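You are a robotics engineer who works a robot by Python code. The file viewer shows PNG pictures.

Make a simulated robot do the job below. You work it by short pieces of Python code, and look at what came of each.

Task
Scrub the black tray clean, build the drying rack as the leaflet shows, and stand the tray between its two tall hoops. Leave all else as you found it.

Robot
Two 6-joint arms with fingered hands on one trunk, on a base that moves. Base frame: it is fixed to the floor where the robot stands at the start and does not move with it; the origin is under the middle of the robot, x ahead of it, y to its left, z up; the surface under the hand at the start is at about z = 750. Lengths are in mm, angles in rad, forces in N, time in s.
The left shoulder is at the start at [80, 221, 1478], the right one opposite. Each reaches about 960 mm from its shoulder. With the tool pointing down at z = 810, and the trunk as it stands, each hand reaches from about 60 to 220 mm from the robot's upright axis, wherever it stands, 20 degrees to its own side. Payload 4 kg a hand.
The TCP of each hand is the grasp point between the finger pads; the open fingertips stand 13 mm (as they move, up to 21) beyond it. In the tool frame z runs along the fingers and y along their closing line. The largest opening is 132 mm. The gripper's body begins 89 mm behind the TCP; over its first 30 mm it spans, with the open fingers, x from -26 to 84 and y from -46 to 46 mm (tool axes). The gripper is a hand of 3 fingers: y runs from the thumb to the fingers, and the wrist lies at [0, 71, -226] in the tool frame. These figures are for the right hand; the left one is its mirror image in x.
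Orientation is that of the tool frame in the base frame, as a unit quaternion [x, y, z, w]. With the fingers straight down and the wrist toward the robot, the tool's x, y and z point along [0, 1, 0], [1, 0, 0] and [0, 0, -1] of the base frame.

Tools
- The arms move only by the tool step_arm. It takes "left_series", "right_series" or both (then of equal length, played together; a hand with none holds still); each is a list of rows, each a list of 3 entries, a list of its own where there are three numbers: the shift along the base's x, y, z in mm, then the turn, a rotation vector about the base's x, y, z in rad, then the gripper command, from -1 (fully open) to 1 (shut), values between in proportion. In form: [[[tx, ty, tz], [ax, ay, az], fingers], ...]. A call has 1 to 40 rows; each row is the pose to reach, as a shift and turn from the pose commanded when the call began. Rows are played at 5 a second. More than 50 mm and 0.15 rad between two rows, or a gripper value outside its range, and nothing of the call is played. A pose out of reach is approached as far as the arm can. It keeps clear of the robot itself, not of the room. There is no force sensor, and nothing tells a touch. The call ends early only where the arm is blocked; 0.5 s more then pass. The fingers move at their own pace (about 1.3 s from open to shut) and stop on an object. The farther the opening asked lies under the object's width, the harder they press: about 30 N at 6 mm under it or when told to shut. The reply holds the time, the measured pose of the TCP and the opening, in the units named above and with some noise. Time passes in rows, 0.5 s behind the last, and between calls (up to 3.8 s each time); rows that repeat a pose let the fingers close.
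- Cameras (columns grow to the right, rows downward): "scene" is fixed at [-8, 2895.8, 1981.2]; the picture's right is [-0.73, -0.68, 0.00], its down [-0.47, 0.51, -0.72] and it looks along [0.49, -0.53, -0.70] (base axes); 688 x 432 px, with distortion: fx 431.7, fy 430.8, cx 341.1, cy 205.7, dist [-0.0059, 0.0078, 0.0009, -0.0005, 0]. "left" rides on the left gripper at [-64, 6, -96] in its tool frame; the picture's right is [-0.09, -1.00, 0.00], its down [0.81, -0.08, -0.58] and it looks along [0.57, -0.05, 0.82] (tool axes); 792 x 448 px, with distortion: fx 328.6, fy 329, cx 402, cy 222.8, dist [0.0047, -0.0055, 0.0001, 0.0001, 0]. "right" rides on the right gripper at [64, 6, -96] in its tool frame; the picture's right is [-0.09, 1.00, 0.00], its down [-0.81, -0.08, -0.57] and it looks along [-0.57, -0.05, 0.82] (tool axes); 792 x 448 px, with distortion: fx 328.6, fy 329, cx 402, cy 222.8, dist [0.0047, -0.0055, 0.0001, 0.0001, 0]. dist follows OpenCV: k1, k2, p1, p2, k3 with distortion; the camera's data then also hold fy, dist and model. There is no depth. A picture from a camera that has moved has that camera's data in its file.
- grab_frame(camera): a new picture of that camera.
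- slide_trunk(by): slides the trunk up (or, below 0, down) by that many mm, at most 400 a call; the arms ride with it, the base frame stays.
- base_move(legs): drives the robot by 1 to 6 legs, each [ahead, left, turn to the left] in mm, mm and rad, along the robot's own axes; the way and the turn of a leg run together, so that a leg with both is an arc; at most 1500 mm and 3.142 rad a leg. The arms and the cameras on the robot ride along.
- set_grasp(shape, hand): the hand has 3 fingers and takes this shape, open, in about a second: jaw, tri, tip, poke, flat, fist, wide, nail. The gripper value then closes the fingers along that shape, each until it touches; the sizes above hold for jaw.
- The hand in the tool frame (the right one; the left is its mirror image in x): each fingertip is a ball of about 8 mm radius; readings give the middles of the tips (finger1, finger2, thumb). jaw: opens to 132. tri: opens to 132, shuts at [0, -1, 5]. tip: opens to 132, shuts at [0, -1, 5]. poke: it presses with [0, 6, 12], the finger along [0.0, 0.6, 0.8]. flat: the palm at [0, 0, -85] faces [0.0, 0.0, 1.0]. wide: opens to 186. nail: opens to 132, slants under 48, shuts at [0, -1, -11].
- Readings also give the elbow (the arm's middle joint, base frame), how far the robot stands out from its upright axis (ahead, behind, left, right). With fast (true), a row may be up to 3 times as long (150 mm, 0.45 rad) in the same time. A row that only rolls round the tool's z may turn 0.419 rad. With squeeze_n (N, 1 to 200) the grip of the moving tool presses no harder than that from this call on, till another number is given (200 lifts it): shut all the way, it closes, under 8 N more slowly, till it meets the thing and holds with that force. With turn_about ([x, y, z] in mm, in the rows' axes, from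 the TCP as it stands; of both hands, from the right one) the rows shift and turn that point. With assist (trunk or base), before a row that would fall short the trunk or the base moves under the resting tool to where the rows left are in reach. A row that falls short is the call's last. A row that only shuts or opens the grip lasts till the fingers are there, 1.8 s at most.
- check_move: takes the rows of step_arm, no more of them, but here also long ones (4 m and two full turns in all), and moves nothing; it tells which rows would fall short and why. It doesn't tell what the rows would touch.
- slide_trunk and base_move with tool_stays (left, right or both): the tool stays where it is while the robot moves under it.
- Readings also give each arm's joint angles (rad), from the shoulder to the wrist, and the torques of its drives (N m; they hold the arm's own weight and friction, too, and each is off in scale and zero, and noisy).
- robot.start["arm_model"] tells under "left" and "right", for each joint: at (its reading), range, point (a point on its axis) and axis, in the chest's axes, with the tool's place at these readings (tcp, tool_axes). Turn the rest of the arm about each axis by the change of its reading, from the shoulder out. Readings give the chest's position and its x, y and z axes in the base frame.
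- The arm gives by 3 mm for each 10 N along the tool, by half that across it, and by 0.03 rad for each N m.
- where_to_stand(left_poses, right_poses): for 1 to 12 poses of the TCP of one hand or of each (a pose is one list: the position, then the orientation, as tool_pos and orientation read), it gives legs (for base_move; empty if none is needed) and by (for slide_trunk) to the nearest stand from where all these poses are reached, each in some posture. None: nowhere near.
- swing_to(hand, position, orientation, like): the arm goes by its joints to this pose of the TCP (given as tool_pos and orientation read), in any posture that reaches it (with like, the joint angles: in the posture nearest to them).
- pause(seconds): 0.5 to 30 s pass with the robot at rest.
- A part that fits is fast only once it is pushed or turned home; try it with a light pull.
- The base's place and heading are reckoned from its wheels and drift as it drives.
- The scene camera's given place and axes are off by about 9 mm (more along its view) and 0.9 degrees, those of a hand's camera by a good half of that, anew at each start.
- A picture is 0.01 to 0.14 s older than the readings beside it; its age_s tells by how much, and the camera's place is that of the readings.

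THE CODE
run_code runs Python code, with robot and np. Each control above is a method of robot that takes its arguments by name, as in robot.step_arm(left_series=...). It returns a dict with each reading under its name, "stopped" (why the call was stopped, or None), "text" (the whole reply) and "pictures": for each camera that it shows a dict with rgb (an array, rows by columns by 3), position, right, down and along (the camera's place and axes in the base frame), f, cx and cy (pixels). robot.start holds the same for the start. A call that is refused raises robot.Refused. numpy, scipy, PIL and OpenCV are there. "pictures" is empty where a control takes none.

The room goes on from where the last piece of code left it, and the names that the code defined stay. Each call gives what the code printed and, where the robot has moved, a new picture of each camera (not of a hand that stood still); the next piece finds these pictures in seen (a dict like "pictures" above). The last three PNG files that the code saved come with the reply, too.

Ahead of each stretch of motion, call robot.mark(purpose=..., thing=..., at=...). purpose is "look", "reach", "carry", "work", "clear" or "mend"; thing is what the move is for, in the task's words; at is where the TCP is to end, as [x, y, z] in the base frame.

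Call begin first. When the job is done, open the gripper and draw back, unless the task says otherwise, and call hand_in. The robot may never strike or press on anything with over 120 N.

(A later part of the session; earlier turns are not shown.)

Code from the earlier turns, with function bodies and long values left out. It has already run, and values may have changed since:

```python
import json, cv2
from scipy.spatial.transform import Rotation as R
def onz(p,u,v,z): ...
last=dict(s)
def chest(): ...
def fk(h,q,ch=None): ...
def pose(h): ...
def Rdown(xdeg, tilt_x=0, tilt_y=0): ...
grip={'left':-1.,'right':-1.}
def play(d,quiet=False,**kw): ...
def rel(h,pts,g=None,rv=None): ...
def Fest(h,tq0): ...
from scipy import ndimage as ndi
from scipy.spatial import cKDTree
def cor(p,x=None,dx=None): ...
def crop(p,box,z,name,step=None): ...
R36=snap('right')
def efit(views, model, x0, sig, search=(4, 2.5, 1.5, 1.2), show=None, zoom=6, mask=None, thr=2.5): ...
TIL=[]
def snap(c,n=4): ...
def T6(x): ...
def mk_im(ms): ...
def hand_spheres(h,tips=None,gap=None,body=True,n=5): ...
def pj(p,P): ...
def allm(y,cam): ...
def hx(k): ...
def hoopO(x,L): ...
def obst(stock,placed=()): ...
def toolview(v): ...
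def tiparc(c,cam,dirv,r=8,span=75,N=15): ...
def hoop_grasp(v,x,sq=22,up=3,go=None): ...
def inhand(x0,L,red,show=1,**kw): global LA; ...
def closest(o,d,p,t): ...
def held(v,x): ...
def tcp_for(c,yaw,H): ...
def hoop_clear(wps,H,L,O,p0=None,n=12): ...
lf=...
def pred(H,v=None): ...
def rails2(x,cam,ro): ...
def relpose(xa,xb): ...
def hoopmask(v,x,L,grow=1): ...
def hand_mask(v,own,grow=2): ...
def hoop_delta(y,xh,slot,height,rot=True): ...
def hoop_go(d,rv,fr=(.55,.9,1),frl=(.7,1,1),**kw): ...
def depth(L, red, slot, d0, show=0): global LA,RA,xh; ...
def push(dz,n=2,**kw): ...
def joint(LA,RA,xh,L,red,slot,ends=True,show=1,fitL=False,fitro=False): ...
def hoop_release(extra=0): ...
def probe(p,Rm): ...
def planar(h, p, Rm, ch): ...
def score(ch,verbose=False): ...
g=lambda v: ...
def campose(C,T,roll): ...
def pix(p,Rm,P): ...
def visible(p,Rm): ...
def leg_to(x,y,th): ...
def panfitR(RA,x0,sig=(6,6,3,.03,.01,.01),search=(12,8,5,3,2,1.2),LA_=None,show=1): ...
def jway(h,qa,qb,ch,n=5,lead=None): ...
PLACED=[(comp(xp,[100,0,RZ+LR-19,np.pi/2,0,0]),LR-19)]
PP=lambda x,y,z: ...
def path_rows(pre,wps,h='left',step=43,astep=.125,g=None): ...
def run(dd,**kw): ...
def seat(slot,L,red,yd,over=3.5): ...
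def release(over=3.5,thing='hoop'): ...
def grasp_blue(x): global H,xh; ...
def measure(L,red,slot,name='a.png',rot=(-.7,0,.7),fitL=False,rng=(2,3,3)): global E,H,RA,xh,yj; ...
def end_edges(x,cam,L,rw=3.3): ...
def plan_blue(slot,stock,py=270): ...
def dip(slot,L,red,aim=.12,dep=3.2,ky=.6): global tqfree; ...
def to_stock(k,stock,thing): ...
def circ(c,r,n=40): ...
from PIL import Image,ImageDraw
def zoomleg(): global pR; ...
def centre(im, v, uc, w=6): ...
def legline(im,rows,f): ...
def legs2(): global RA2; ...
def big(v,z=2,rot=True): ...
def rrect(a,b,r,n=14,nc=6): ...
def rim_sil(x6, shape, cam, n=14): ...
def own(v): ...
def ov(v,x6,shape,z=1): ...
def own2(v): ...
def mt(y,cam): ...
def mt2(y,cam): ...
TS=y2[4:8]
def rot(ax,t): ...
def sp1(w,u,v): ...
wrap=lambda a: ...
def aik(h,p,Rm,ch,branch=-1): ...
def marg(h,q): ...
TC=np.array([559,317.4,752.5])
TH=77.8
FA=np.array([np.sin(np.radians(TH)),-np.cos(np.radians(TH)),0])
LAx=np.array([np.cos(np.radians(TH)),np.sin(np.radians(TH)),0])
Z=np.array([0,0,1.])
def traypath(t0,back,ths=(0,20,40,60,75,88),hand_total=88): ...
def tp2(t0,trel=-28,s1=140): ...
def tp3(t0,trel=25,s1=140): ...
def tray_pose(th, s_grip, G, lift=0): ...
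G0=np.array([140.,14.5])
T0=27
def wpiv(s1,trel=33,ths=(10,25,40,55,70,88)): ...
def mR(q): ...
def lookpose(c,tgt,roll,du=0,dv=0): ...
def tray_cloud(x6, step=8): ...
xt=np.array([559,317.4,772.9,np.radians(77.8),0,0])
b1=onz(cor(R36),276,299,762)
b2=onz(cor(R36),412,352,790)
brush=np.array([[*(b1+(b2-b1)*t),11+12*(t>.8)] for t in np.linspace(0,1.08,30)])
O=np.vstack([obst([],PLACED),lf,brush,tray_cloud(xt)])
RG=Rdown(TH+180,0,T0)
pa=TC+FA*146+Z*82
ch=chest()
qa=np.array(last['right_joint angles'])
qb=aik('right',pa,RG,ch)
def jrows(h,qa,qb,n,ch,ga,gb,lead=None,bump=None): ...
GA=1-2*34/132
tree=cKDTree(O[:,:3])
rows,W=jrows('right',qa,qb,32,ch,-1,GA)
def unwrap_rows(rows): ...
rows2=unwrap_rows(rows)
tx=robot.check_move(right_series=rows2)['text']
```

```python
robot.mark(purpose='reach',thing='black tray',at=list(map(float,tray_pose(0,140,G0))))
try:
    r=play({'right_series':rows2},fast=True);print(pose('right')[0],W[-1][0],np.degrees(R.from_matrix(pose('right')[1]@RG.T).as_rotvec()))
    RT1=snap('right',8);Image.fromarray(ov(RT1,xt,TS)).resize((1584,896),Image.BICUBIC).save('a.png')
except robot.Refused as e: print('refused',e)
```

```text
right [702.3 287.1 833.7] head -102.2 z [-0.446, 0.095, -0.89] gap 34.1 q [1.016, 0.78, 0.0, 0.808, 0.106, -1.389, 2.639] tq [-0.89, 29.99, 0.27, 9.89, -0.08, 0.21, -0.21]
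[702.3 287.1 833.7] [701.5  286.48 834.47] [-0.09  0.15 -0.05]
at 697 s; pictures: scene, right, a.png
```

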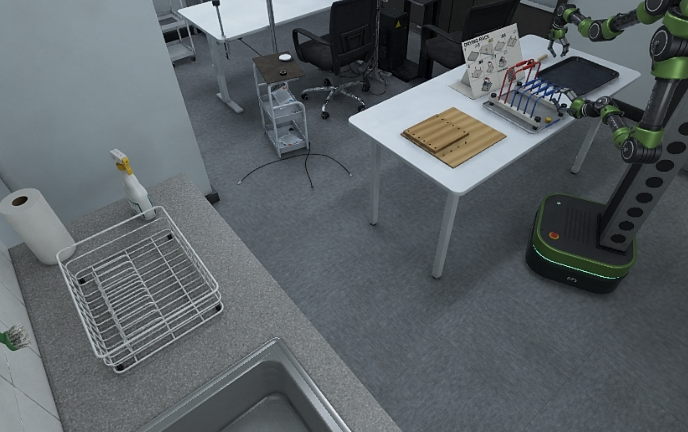

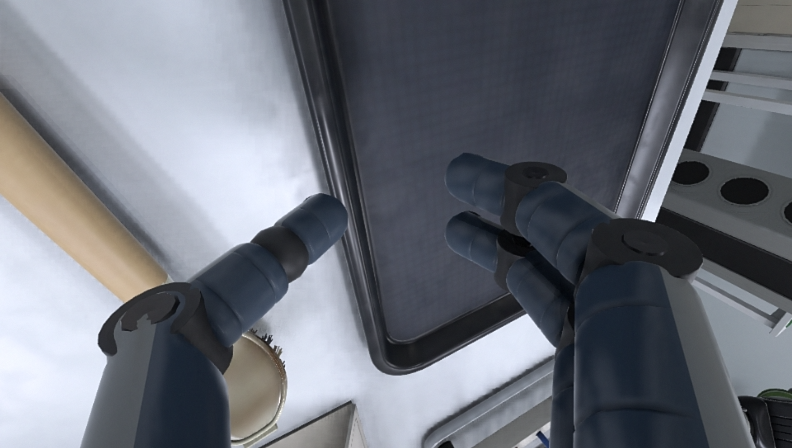

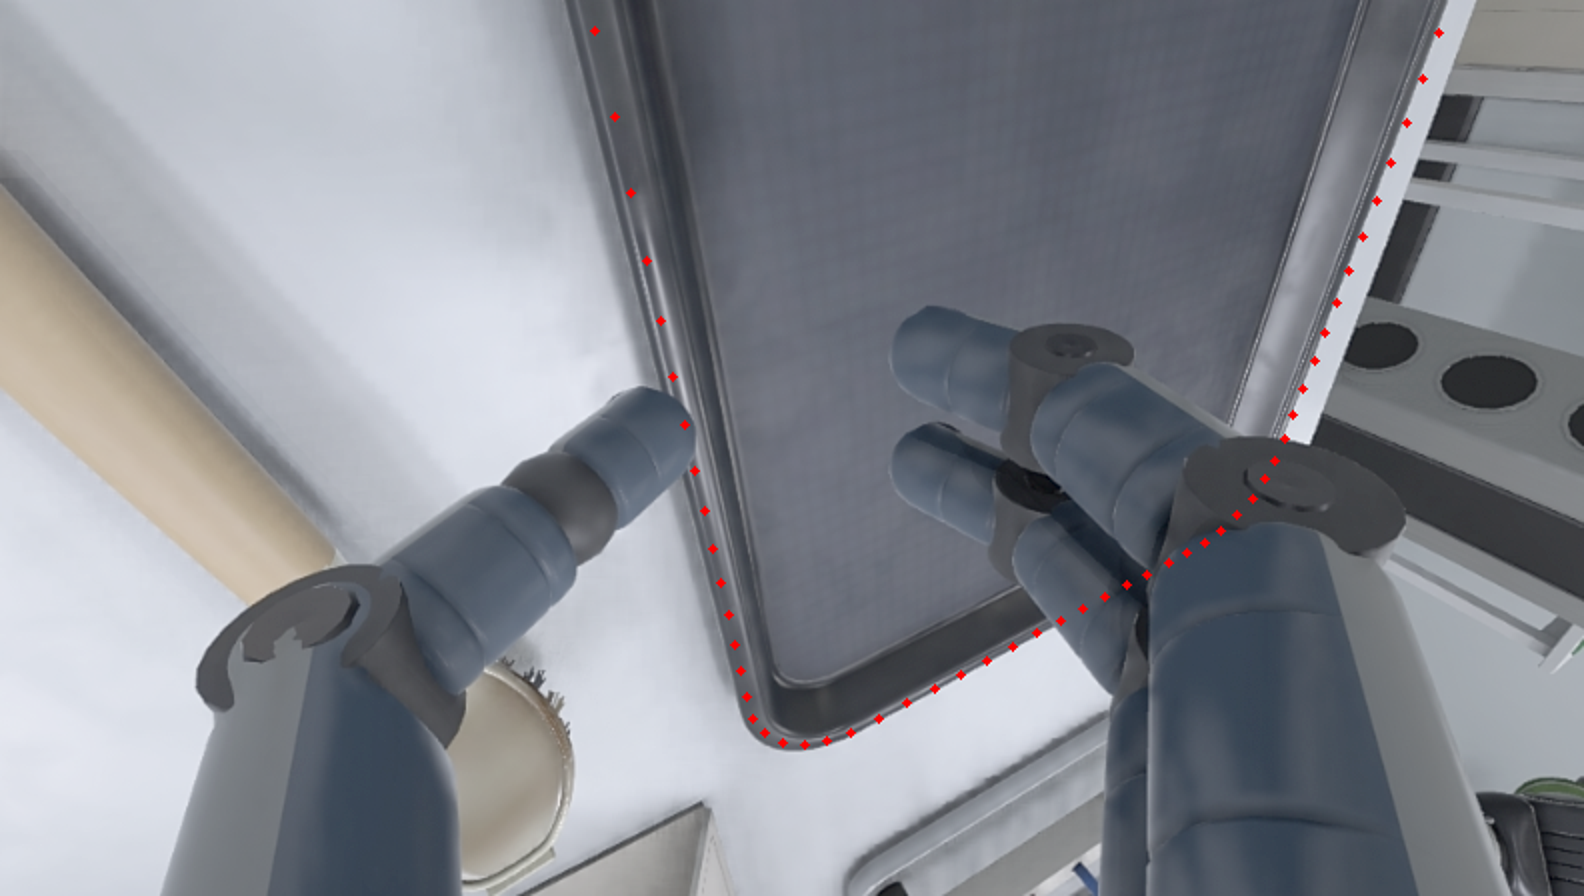

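```python
def trayfit(v,x0,sig=(6,6,3,.02,.004,.004),search=(10,6,3,2,1.5),extra=None,shape=None,thr=8):
    m=hand_mask(v,v,7)|(False if extra is None else extra)
    x,sd=efit([v],lambda x,cam:rim_sil(x,TS if shape is None else shape,cam,n=28),x0,list(sig),search=search,mask=mk_im([m]),thr=thr,show=1);return x,sd
TIL.clear();x1,sd=trayfit(RT1,xt+[3,0,0,0,0,0]);print(x1[:3],np.degrees(x1[3:]),sd)
def tipov(v,I):
    cv=cor(v)
    for t in v['tips']:
        P=v['tp']+v['tR']@np.array(t);u=pj(cv,P)[0];r=8.2*328.6/((P-cv['position'])@cv['along']);cv2.circle(I,(int(u[0]*2+.5),int(u[1]*2+.5)),int(2*r),(0,255,0),1)
    return I
Image.fromarray(tipov(RT1,np.array(Image.fromarray(ov(RT1,x1,TS)).resize((1584,896),Image.BICUBIC)))).save('a.png');print(RT1['tips'],RT1['tp'])
```

```text
[563.05 317.71 773.18] [78.04 -0.02  0.05] [0.14 1.19 0.43 0.   0.   0.  ]
[[ 11.1  24.6   5.3]
 [-11.7  24.9   5.1]
 [  0.6 -26.1   4.5]] [702.14 287.28 834.14]
at 697 s; pictures: a.png
```

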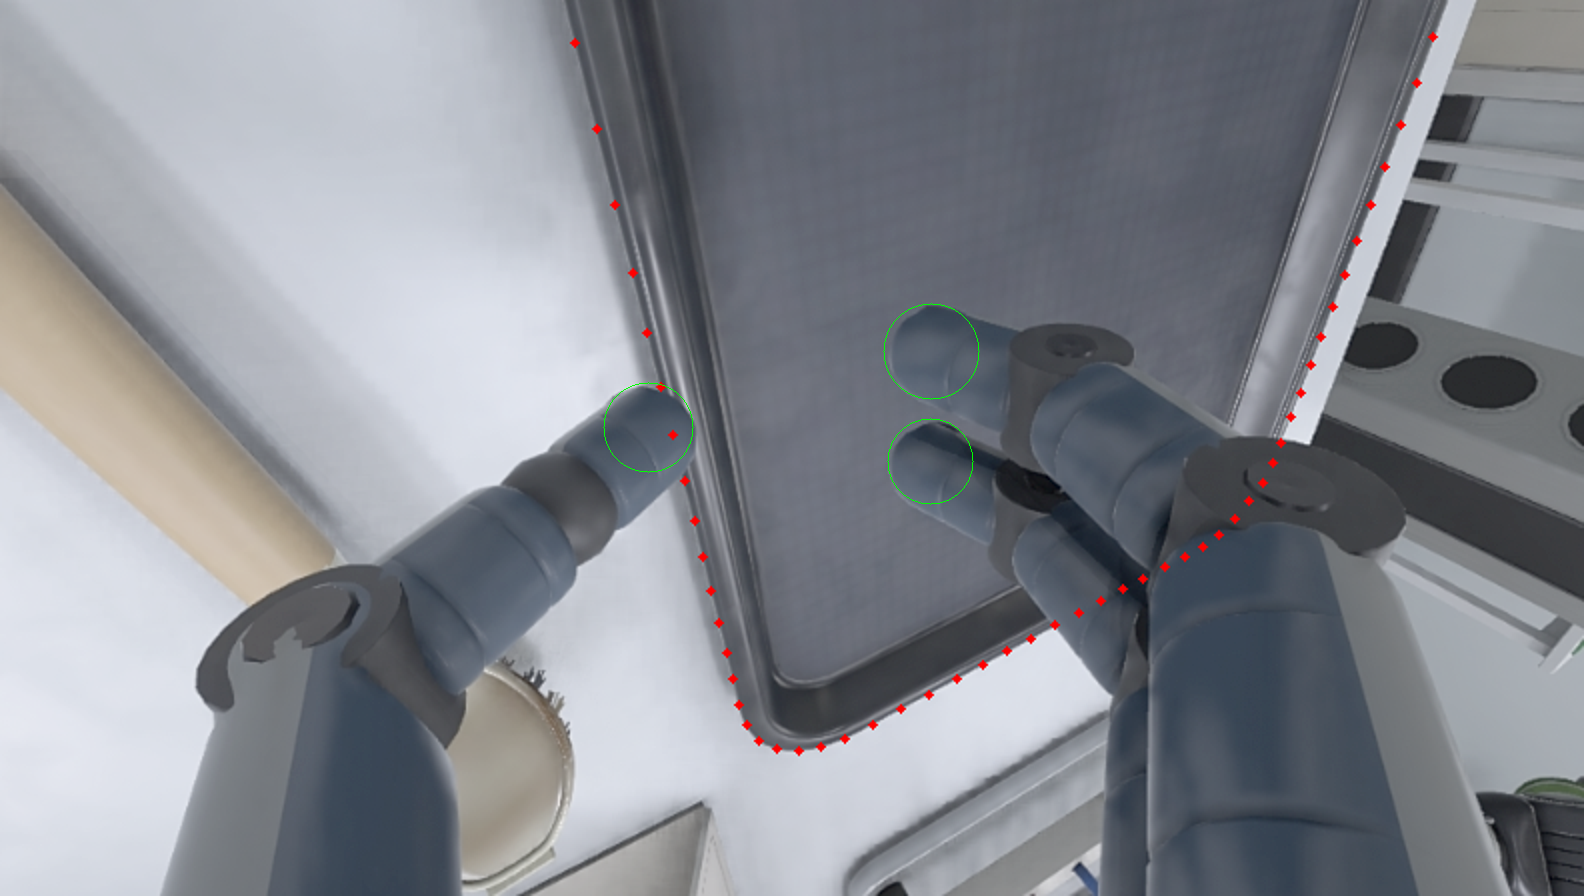

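```python
def set_tray(x):
    global TC,TH,FA,LAx,RG
    TC=np.r_[x[:2],x[2]-20.4];TH=np.degrees(x[3]);FA=np.array([np.sin(x[3]),-np.cos(x[3]),0]);LAx=np.array([np.cos(x[3]),np.sin(x[3]),0]);RG=Rdown(TH+180,0,T0)
set_tray(x1)
def tcp_thumb(s,z,gap): return TC+FA*s+Z*z-RG@[0,-(gap/2+8.9),4.4]
def sec(P): P=np.atleast_2d(P)-TC;return np.c_[P@LAx,P@FA,P[:,2]]
pt=tcp_thumb(164,12.5,34);p0,R0=pose('right');print(sec(p0),sec(pt))
rv=R.from_matrix(RG@R0.T).as_rotvec();dd=rel('right',[(pt-p0)*f for f in(.3,.7,.92,1)],rv=[rv*f for f in(.4,.8,1,1)])
tx=robot.check_move(**dd)['text'];print(tx[:100]);assert tx.startswith('every');play(dd)
RT2=snap('right',8);TIL.clear();x2,sd=trayfit(RT2,x1,sig=(3,1,2,.01,.004,.004),search=(8,5,3,2,1.5));print(x2[:3],np.degrees(x2[3:]),sd)
set_tray(x2);print(sec(RT2['tp']+RT2['tips']@RT2['tR'].T))
Image.fromarray(tipov(RT2,np.array(Image.fromarray(ov(RT2,x2,TS)).resize((1584,896),Image.BICUBIC)))).save('a.png')
```

```text
[[ -0.94 142.38  81.35]] [[ -0.   142.92  28.18]]
every row is in reach
right fingertips at the last pose, as now bent (base frame): [[676.0, 281.0, 7
right [704.7 287.6 779.7] head -102.2 z [-0.439, 0.098, -0.893] gap 34.1 q [1.016, 0.841, 0.0, 0.536, 0.12, -1.175, 2.613] tq [-0.75, 30.32, 0.38, 9.37, 0.04, 0.13, -0.2]
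[563.2  316.75 772.53] [78.08  0.02  0.29] [0.18 0.92 0.41 0.   0.   0.  ]
[[-11.08 118.89  33.89]
 [ 11.72 118.84  34.2 ]
 [ -0.83 164.6   11.81]]
at 699 s; pictures: scene, right, a.png
```

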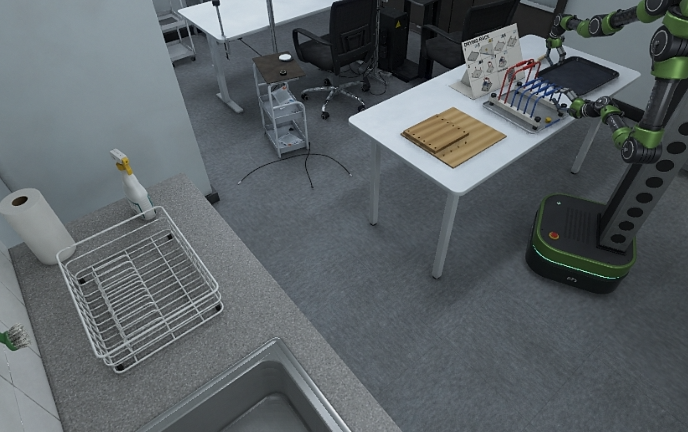

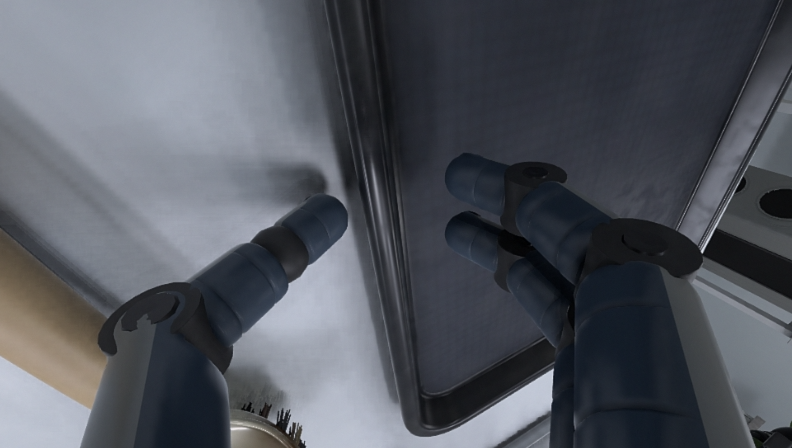

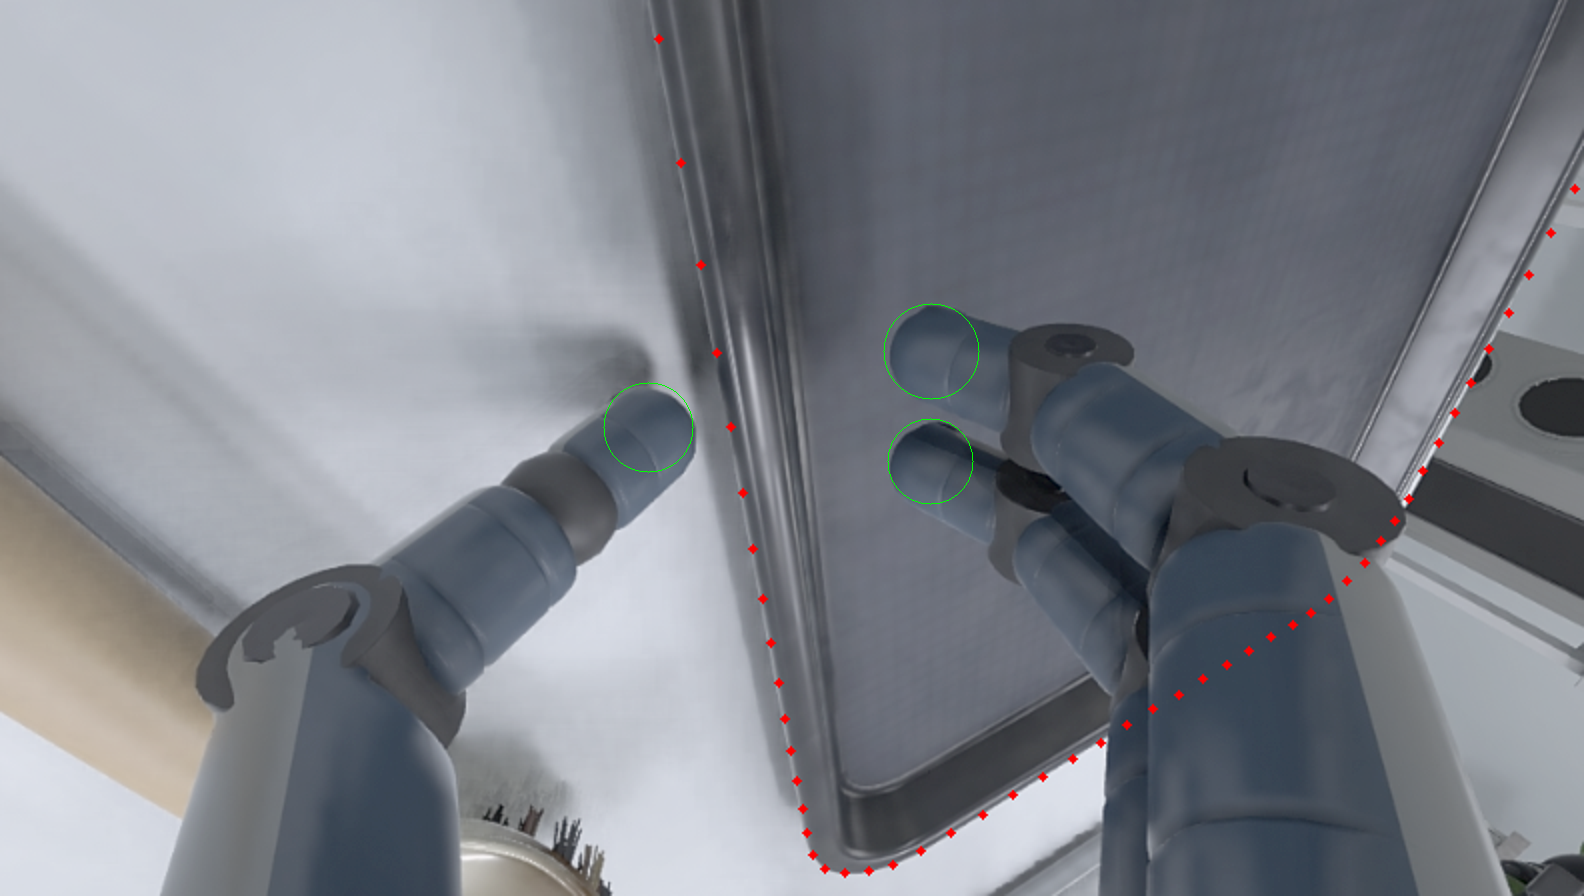

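```python
tqR0=np.array(last['right_joint torques']);p0=RT2['tp'];print(sec(p0))
gg=lambda gap:1-2*gap/132
pts=[tcp_thumb(162,10.6,25),tcp_thumb(158.5,9.6,17),tcp_thumb(155.5,9.2,11),TC+FA*142.3+Z*18,TC+FA*142+Z*17.6]
print(sec(np.array(pts)))
dd=rel('right',[p-p0 for p in pts],g=[gg(24),gg(16),gg(10),1,1]);play(dd,squeeze_n=30)
print(last['right_fingertips'],Fest('right',tqR0)[0])
def tray_look(x0,sig=(3,2,3,.01,.01,.03),search=(12,8,5,3,2,1.5),name='a.png'):
    v=snap('right',8);TIL.clear();x,sd=trayfit(v,x0,sig=sig,search=search);c,M=T6(x);tp=(v['tp']+v['tips']@v['tR'].T-c)@M
    Q=M.T@v['tR'];print('tray',x[:3],np.degrees(x[3:]),'tips in the tray (along, out, up from the bottom)',np.round(np.c_[tp[:,0],-tp[:,1],tp[:,2]+20.4],1).tolist(),'t_rel %.1f'%np.degrees(np.arctan2(Q[1,2],-Q[2,2])))
    Image.fromarray(tipov(v,np.array(Image.fromarray(ov(v,x,TS)).resize((1584,896),Image.BICUBIC)))).save(name);return v,x
RT3,x3=tray_look(x2)
```

```text
[[ -0.12 143.31  27.56]]
[[ -0.   144.93  24.24]
 [  0.   144.99  21.42]
 [  0.   144.67  19.66]
 [  0.   142.3   18.  ]
 [ -0.   142.    17.6 ]]
right [701.1 289.1 771.5] head -102.3 z [-0.443, 0.1, -0.891] gap 8.7 q [1.016, 0.86, 0.0, 0.471, 0.12, -1.133, 2.608] tq [-1.08, 30.41, 0.36, 10.73, 0.05, 0.18, -0.18]
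[[12.1, 8.1, 4.1], [-11.9, 7.7, 4.4], [0.0, -12.0, 2.4]] [-1.35  0.55  0.35]
tray [561.69 317.7  773.99] [77.96  0.05 -1.53] tips in the tray (along, out, up from the bottom) [[-12.5, 132.0, 13.9], [11.5, 132.3, 13.6], [-0.4, 150.5, 5.8]] t_rel 28.7
at 701 s; pictures: scene, right, a.png
```

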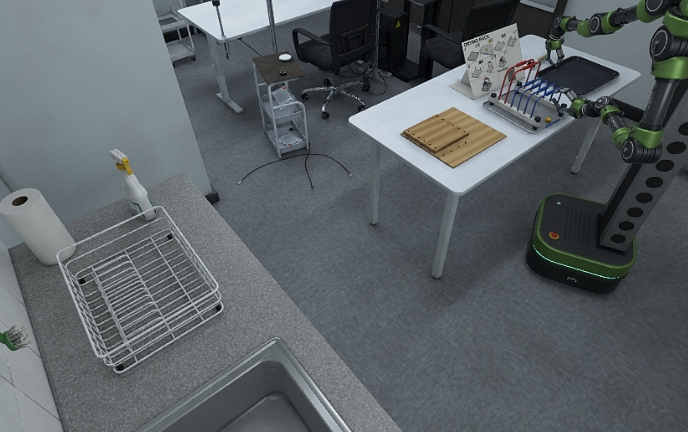

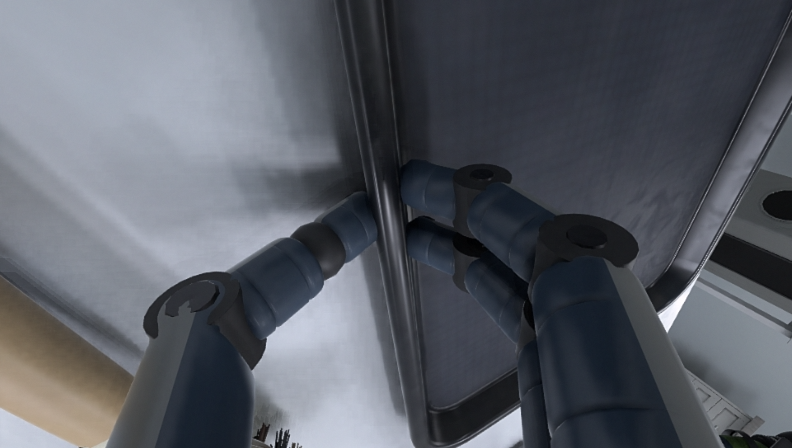

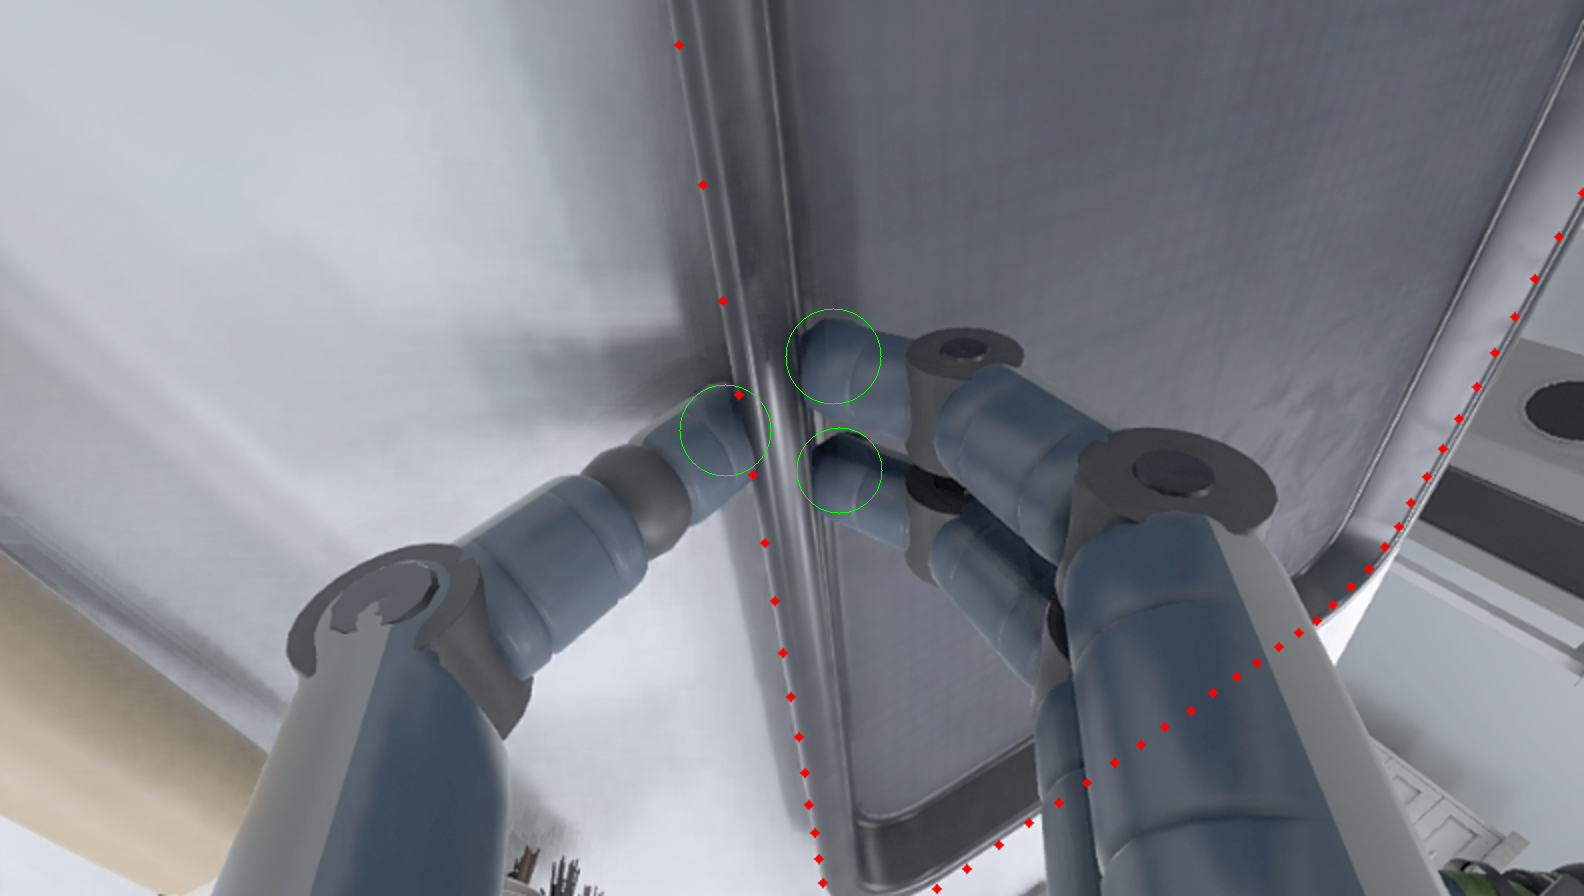

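```python
c3,M3=T6(x3);gl=M3.T@(RT3['tp']-c3);G0=np.array([-gl[1],gl[2]+20.4]);print(gl,G0);s0=sec(RT3['tp'])[0];print(s0)
Rg3=RT3['tR'];S1=50
def piv(th,th0=1.3,extra=1.5):
    f=(th-th0)/(88-th0);s=s0[1]-(s0[1]-S1)*f**1.5;p=tray_pose(th,s,G0,lift=4*np.clip((th-55)/33,0,1))+LAx*s0[0]
    return p,R.from_rotvec(-LAx*np.radians(th-th0-extra*min(1,f*3))).as_matrix()@Rg3
print(sec(piv(1.3)[0]),sec(piv(88)[0]),piv(88)[1][:,2])
dz=RT3['tp'][2]-piv(1.3)[0][2]
def rows_abs(h,W,ref=None):
    p0,R0=ref or pose(h);return {h+'_series':[[list(map(float,p-p0)),list(map(float,R.from_matrix(Rm@R0.T).as_rotvec())),float(grip[h])] for p,Rm in W]}
dd=rows_abs('right',[piv(t) for t in(3,6.5,11,16,21,25.5,28.7,30)],piv(1.3));tx=robot.check_move(**dd)['text'];print(dz,tx[:100]);assert tx.startswith('every')
robot.mark(purpose='carry',thing='black tray',at=list(map(float,PP(80,0,292))))
play(dd);print(last['right_fingertips'],Fest('right',tqR0)[0])
def tray_pred(v_old,x_old,p,Rm):
    c,M=T6(x_old);Q=Rm@v_old['tR'].T;return np.r_[p+Q@(c-v_old['tp']),R.from_matrix(Q@M).as_euler('ZYX')]
RT4,x4=tray_look(tray_pred(RT3,x3,*pose('right'))+[0,0,0,0,0,-.02])
```

```text
[  -0.4  -141.15   -6.71] [141.15  13.69]
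[ -0.09 139.6   18.92]
[[ -0.09 139.6   19.94]] [[ -0.09  50.   296.44]] [ 0.83 -0.17 -0.53]
-1.0154616634982858 every row is in reach
right fingertips at the last pose, as now bent (base frame): [[674.0, 281.0, 8
right [684.5 291.1 901.3] head -102.1 z [0.005, 0.004, -1.0] gap 9.0 q [1.134, 0.45, 0.0, 1.552, 0.391, -1.408, 2.583] tq [-0.13, 22.92, 0.47, 10.09, 0.11, 0.52, -0.18]
[[11.3, 8.6, 3.0], [-11.9, 7.7, 4.4], [0.0, -12.0, 2.4]] [ 7.2  -5.67  2.34]
tray [561.4  317.22 836.17] [ 77.86   0.02 -28.9 ] tips in the tray (along, out, up from the bottom) [[-10.4, 132.2, 17.7], [12.8, 132.4, 16.0], [0.9, 150.6, 8.4]] t_rel 28.6
at 704 s; pictures: scene, right, a.png
```

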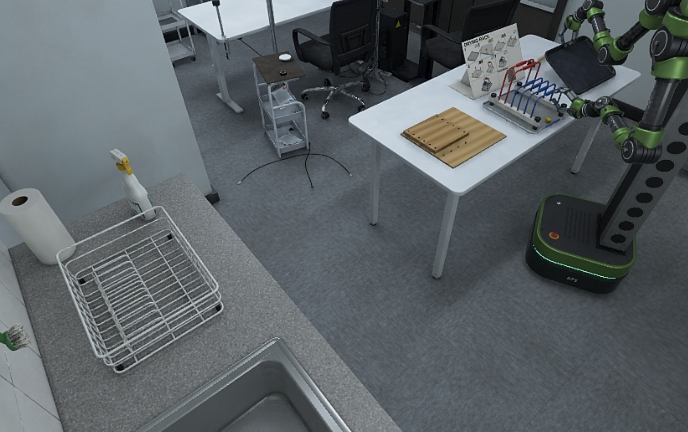

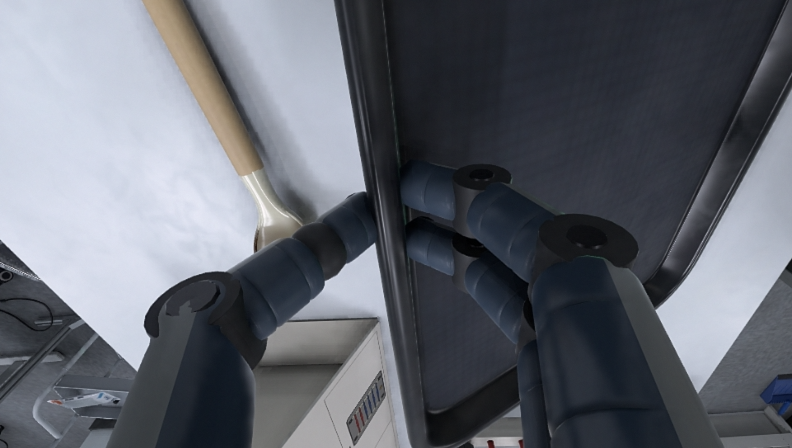

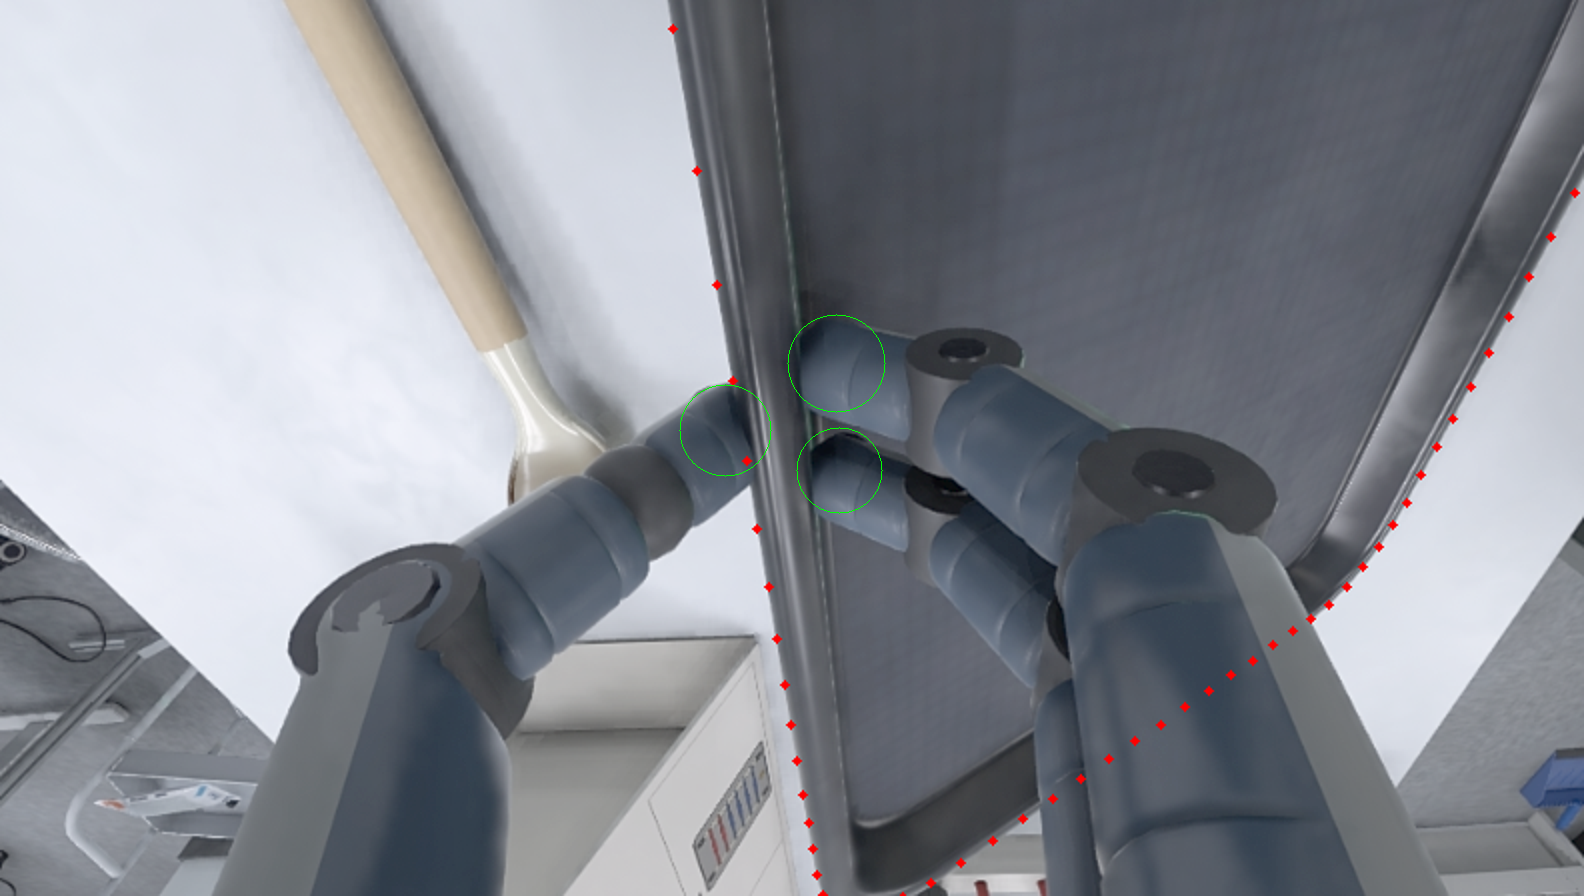

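```python
W=[piv(t) for t in(32,36,41,46,51,56,61,66,71,75.5,79.5,83,86,88.3,89.7,90.3)]
W=[(p+Z*l,Rm) for (p,Rm),l in zip(W,[0]*11+[1,2.5,5,9,12])]
dd=rows_abs('right',W,piv(30));tx=robot.check_move(**dd)['text'];print(tx[:100]);assert tx.startswith('every')
play(dd);print(last['right_fingertips'])
RT5,x5=tray_look(tray_pred(RT3,x3,*pose('right')),search=(20,12,8,5,3,2,1.5))
crop(snap('scene',6),(480,0,660,130),7,'b.png')
```

```text
every row is in reach
right fingertips at the last pose, as now bent (base frame): [[606.0, 296.0, 1
right [ 610.3  306.1 1059.4] head -102.0 z [0.851, -0.179, -0.493] gap 7.6 q [1.522, 0.021, 0.0, 2.091, 1.429, -0.993, 2.103] tq [-0.43, 14.38, 0.44, 11.64, 0.97, 0.9, -0.21]
[[11.4, 8.7, 3.9], [-11.9, 7.7, 4.4], [-0.2, -3.8, -0.9]]
tray [603.17 307.69 915.61] [ 77.32  -0.09 -88.71] tips in the tray (along, out, up from the bottom) [[-10.0, 134.3, 17.3], [13.3, 134.9, 16.7], [1.6, 147.6, 15.7]] t_rel 28.4
at 708 s; pictures: scene, right, a.png, b.png
```

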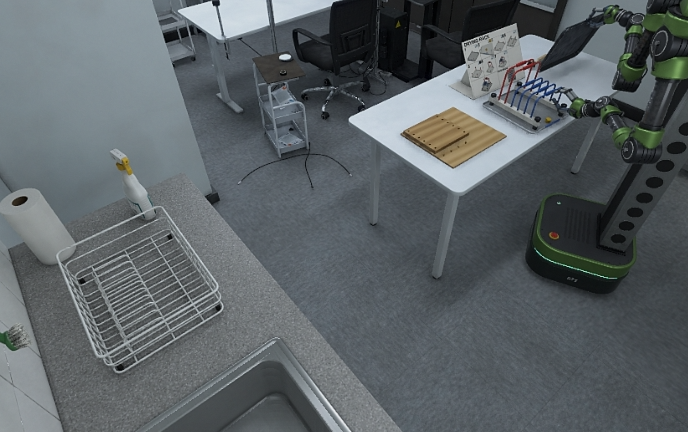

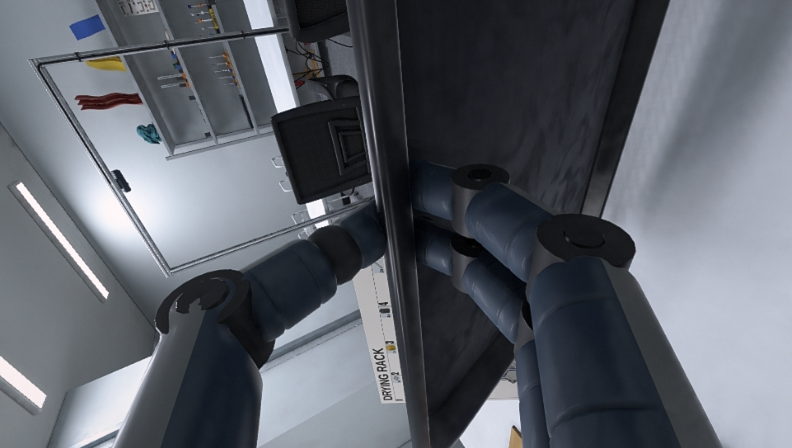

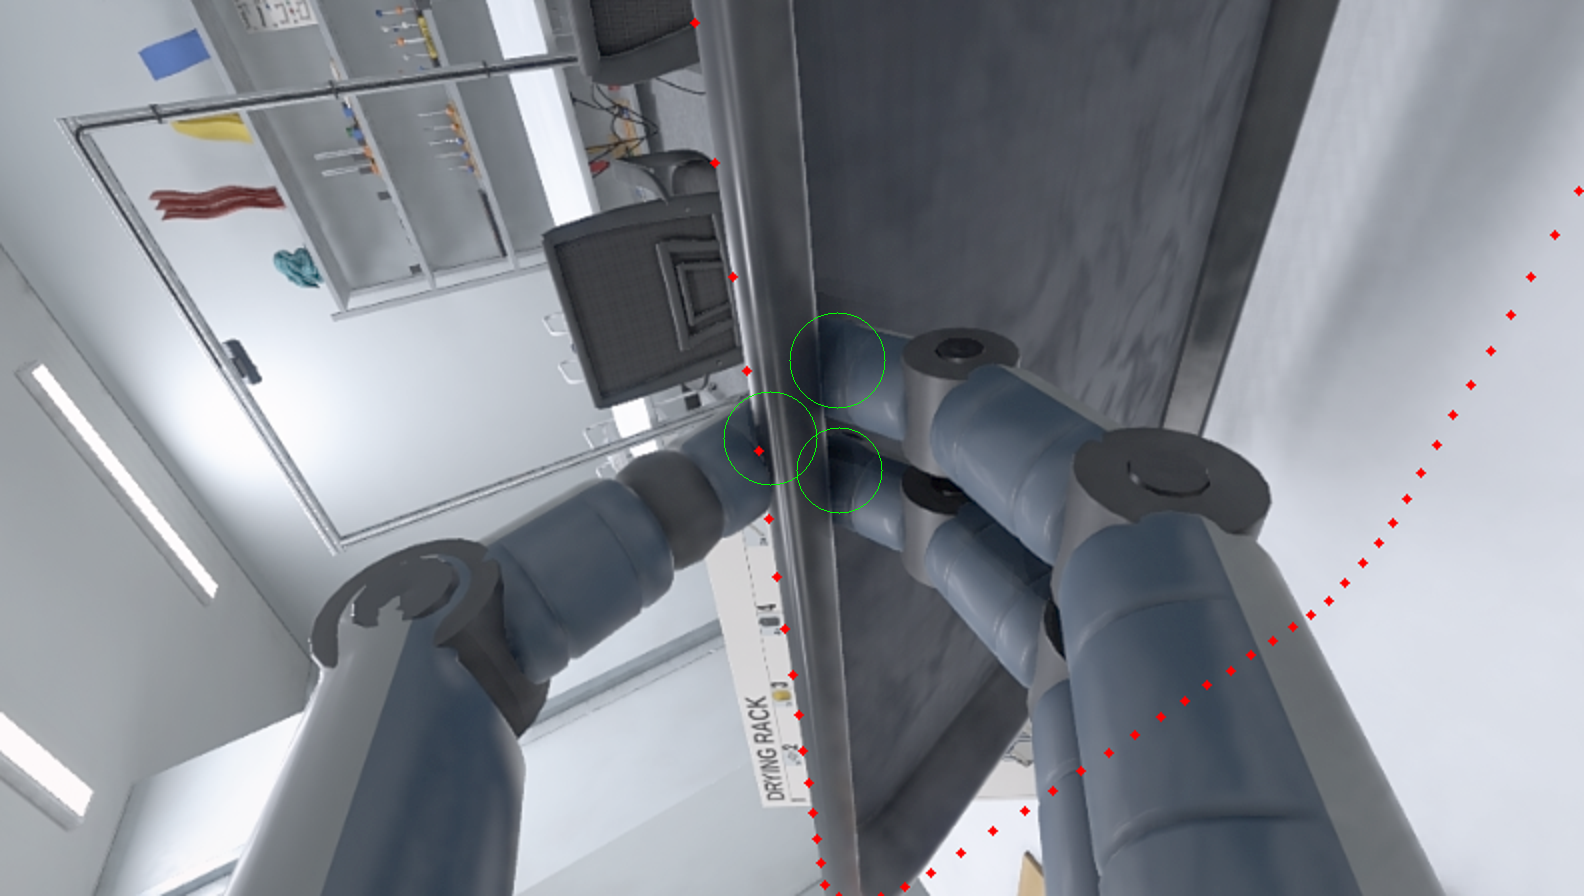

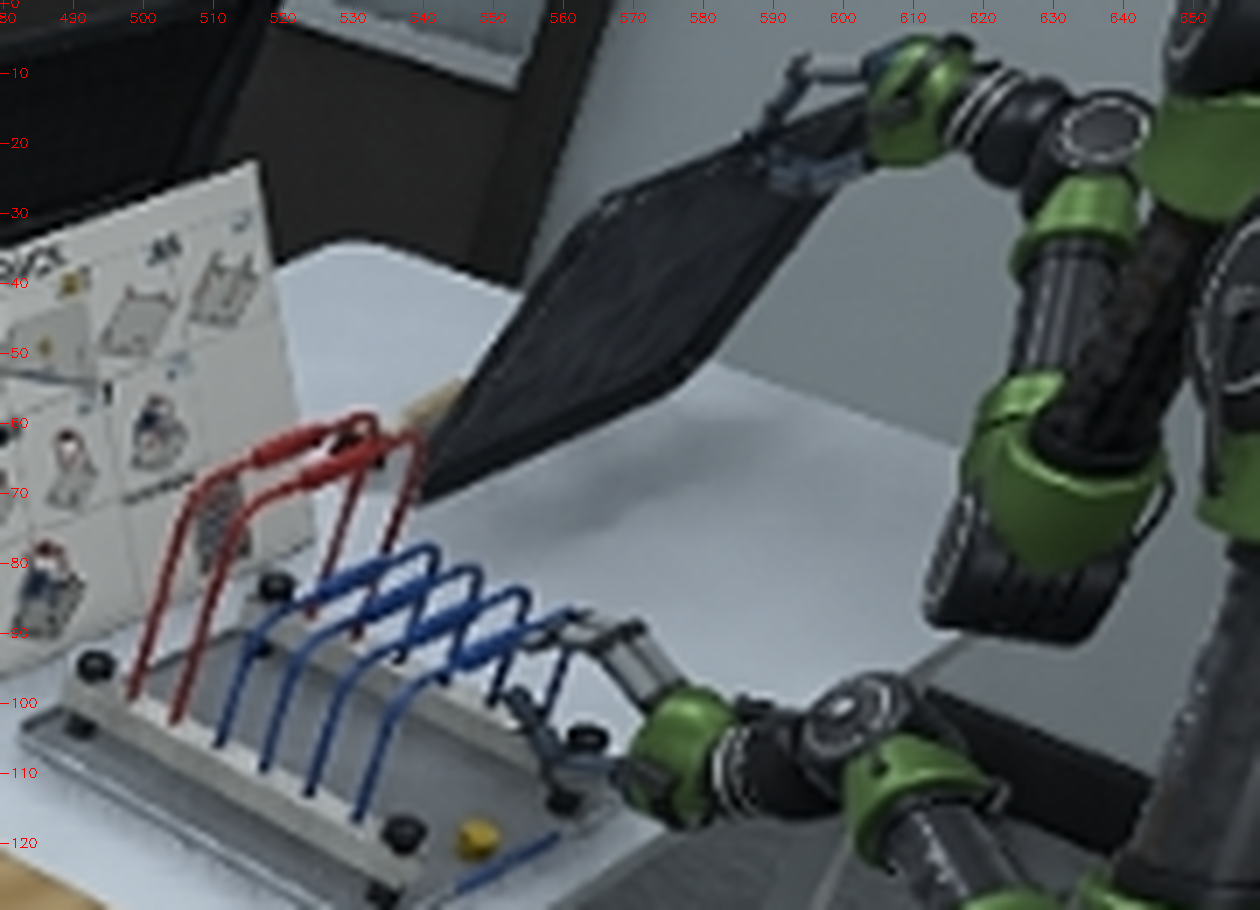

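```python
def hinge(x,deg,about):
    c,M=T6(x);Q=R.from_rotvec(-M[:,0]*np.radians(deg)).as_matrix();return np.r_[about+Q@(c-about),R.from_matrix(Q@M).as_euler('ZYX')]
xpred=tray_pred(RT3,x3,RT5['tp'],RT5['tR'])
def edge_score(v,x):
    cv=cor(v);P,T=rim_sil(x,TS,cv['position'],n=28);uv=pj(cv,P);m=hand_mask(v,v,7);ok=(uv[:,0]>3)&(uv[:,0]<788)&(uv[:,1]>3)&(uv[:,1]<444);uv=uv[ok];ok=~m[uv[:,1].astype(int),uv[:,0].astype(int)]
    gm=v.setdefault('gm',ndi.gaussian_filter(np.hypot(*np.gradient(ndi.gaussian_filter(g(v).mean(2),1))),2));return ndi.map_coordinates(gm,uv[ok][:,::-1].T,order=1).mean()
sc=[(round(edge_score(RT5,hinge(xpred,a,RT5['tp'])),2),a) for a in np.arange(10,50,1.)];print(sorted(sc)[-4:])
RT5,x5=tray_look(hinge(xpred,max(sc)[1],RT5['tp']),sig=(4,4,4,.02,.02,.03))
C=tray_cloud(x5);print('lowest',C[C[:,2].argmin()]);
for nm,O_ in(('leaflet',lf),('brush',brush),('rack',obst([],PLACED))):
    d,j=cKDTree(O_[:,:3]).query(C[:,:3]);c=d-O_[j,3]-C[:,3];print(nm,c.min(),C[c.argmin(),:3])
SC=snap('scene',6);I=SC['rgb'].copy();uv=pj(cor(SC),rim_sil(x5,TS,cor(SC)['position'])[0]);J=crop(SC,(480,0,660,130),7,None)
for u in uv: cv2.circle(J,(int((u[0]-480+.5)*7),int((u[1]+.5)*7)),3,(255,0,0),-1)
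Image.fromarray(J).save('b.png')
```

```text
[(np.float64(6.0), np.float64(15.0)), (np.float64(6.34), np.float64(16.0)), (np.float64(7.39), np.float64(17.0)), (np.float64(11.81), np.float64(18.0))]
tray [640.33 301.53 926.15] [  77.38   -0.1  -107.14] tips in the tray (along, out, up from the bottom) [[-12.1, 127.5, 14.1], [11.2, 127.9, 13.3], [-0.5, 139.6, 8.4]] t_rel 46.8
lowest [650.24 143.4  782.44   1.6 ]
leaflet 68.96320977973522 [735.58 464.87 805.98]
brush 55.07514922499277 [722.98 406.53 803.72]
rack 204.12784553989846 [715.99 490.97 821.34]
at 708 s; pictures: a.png, b.png
```

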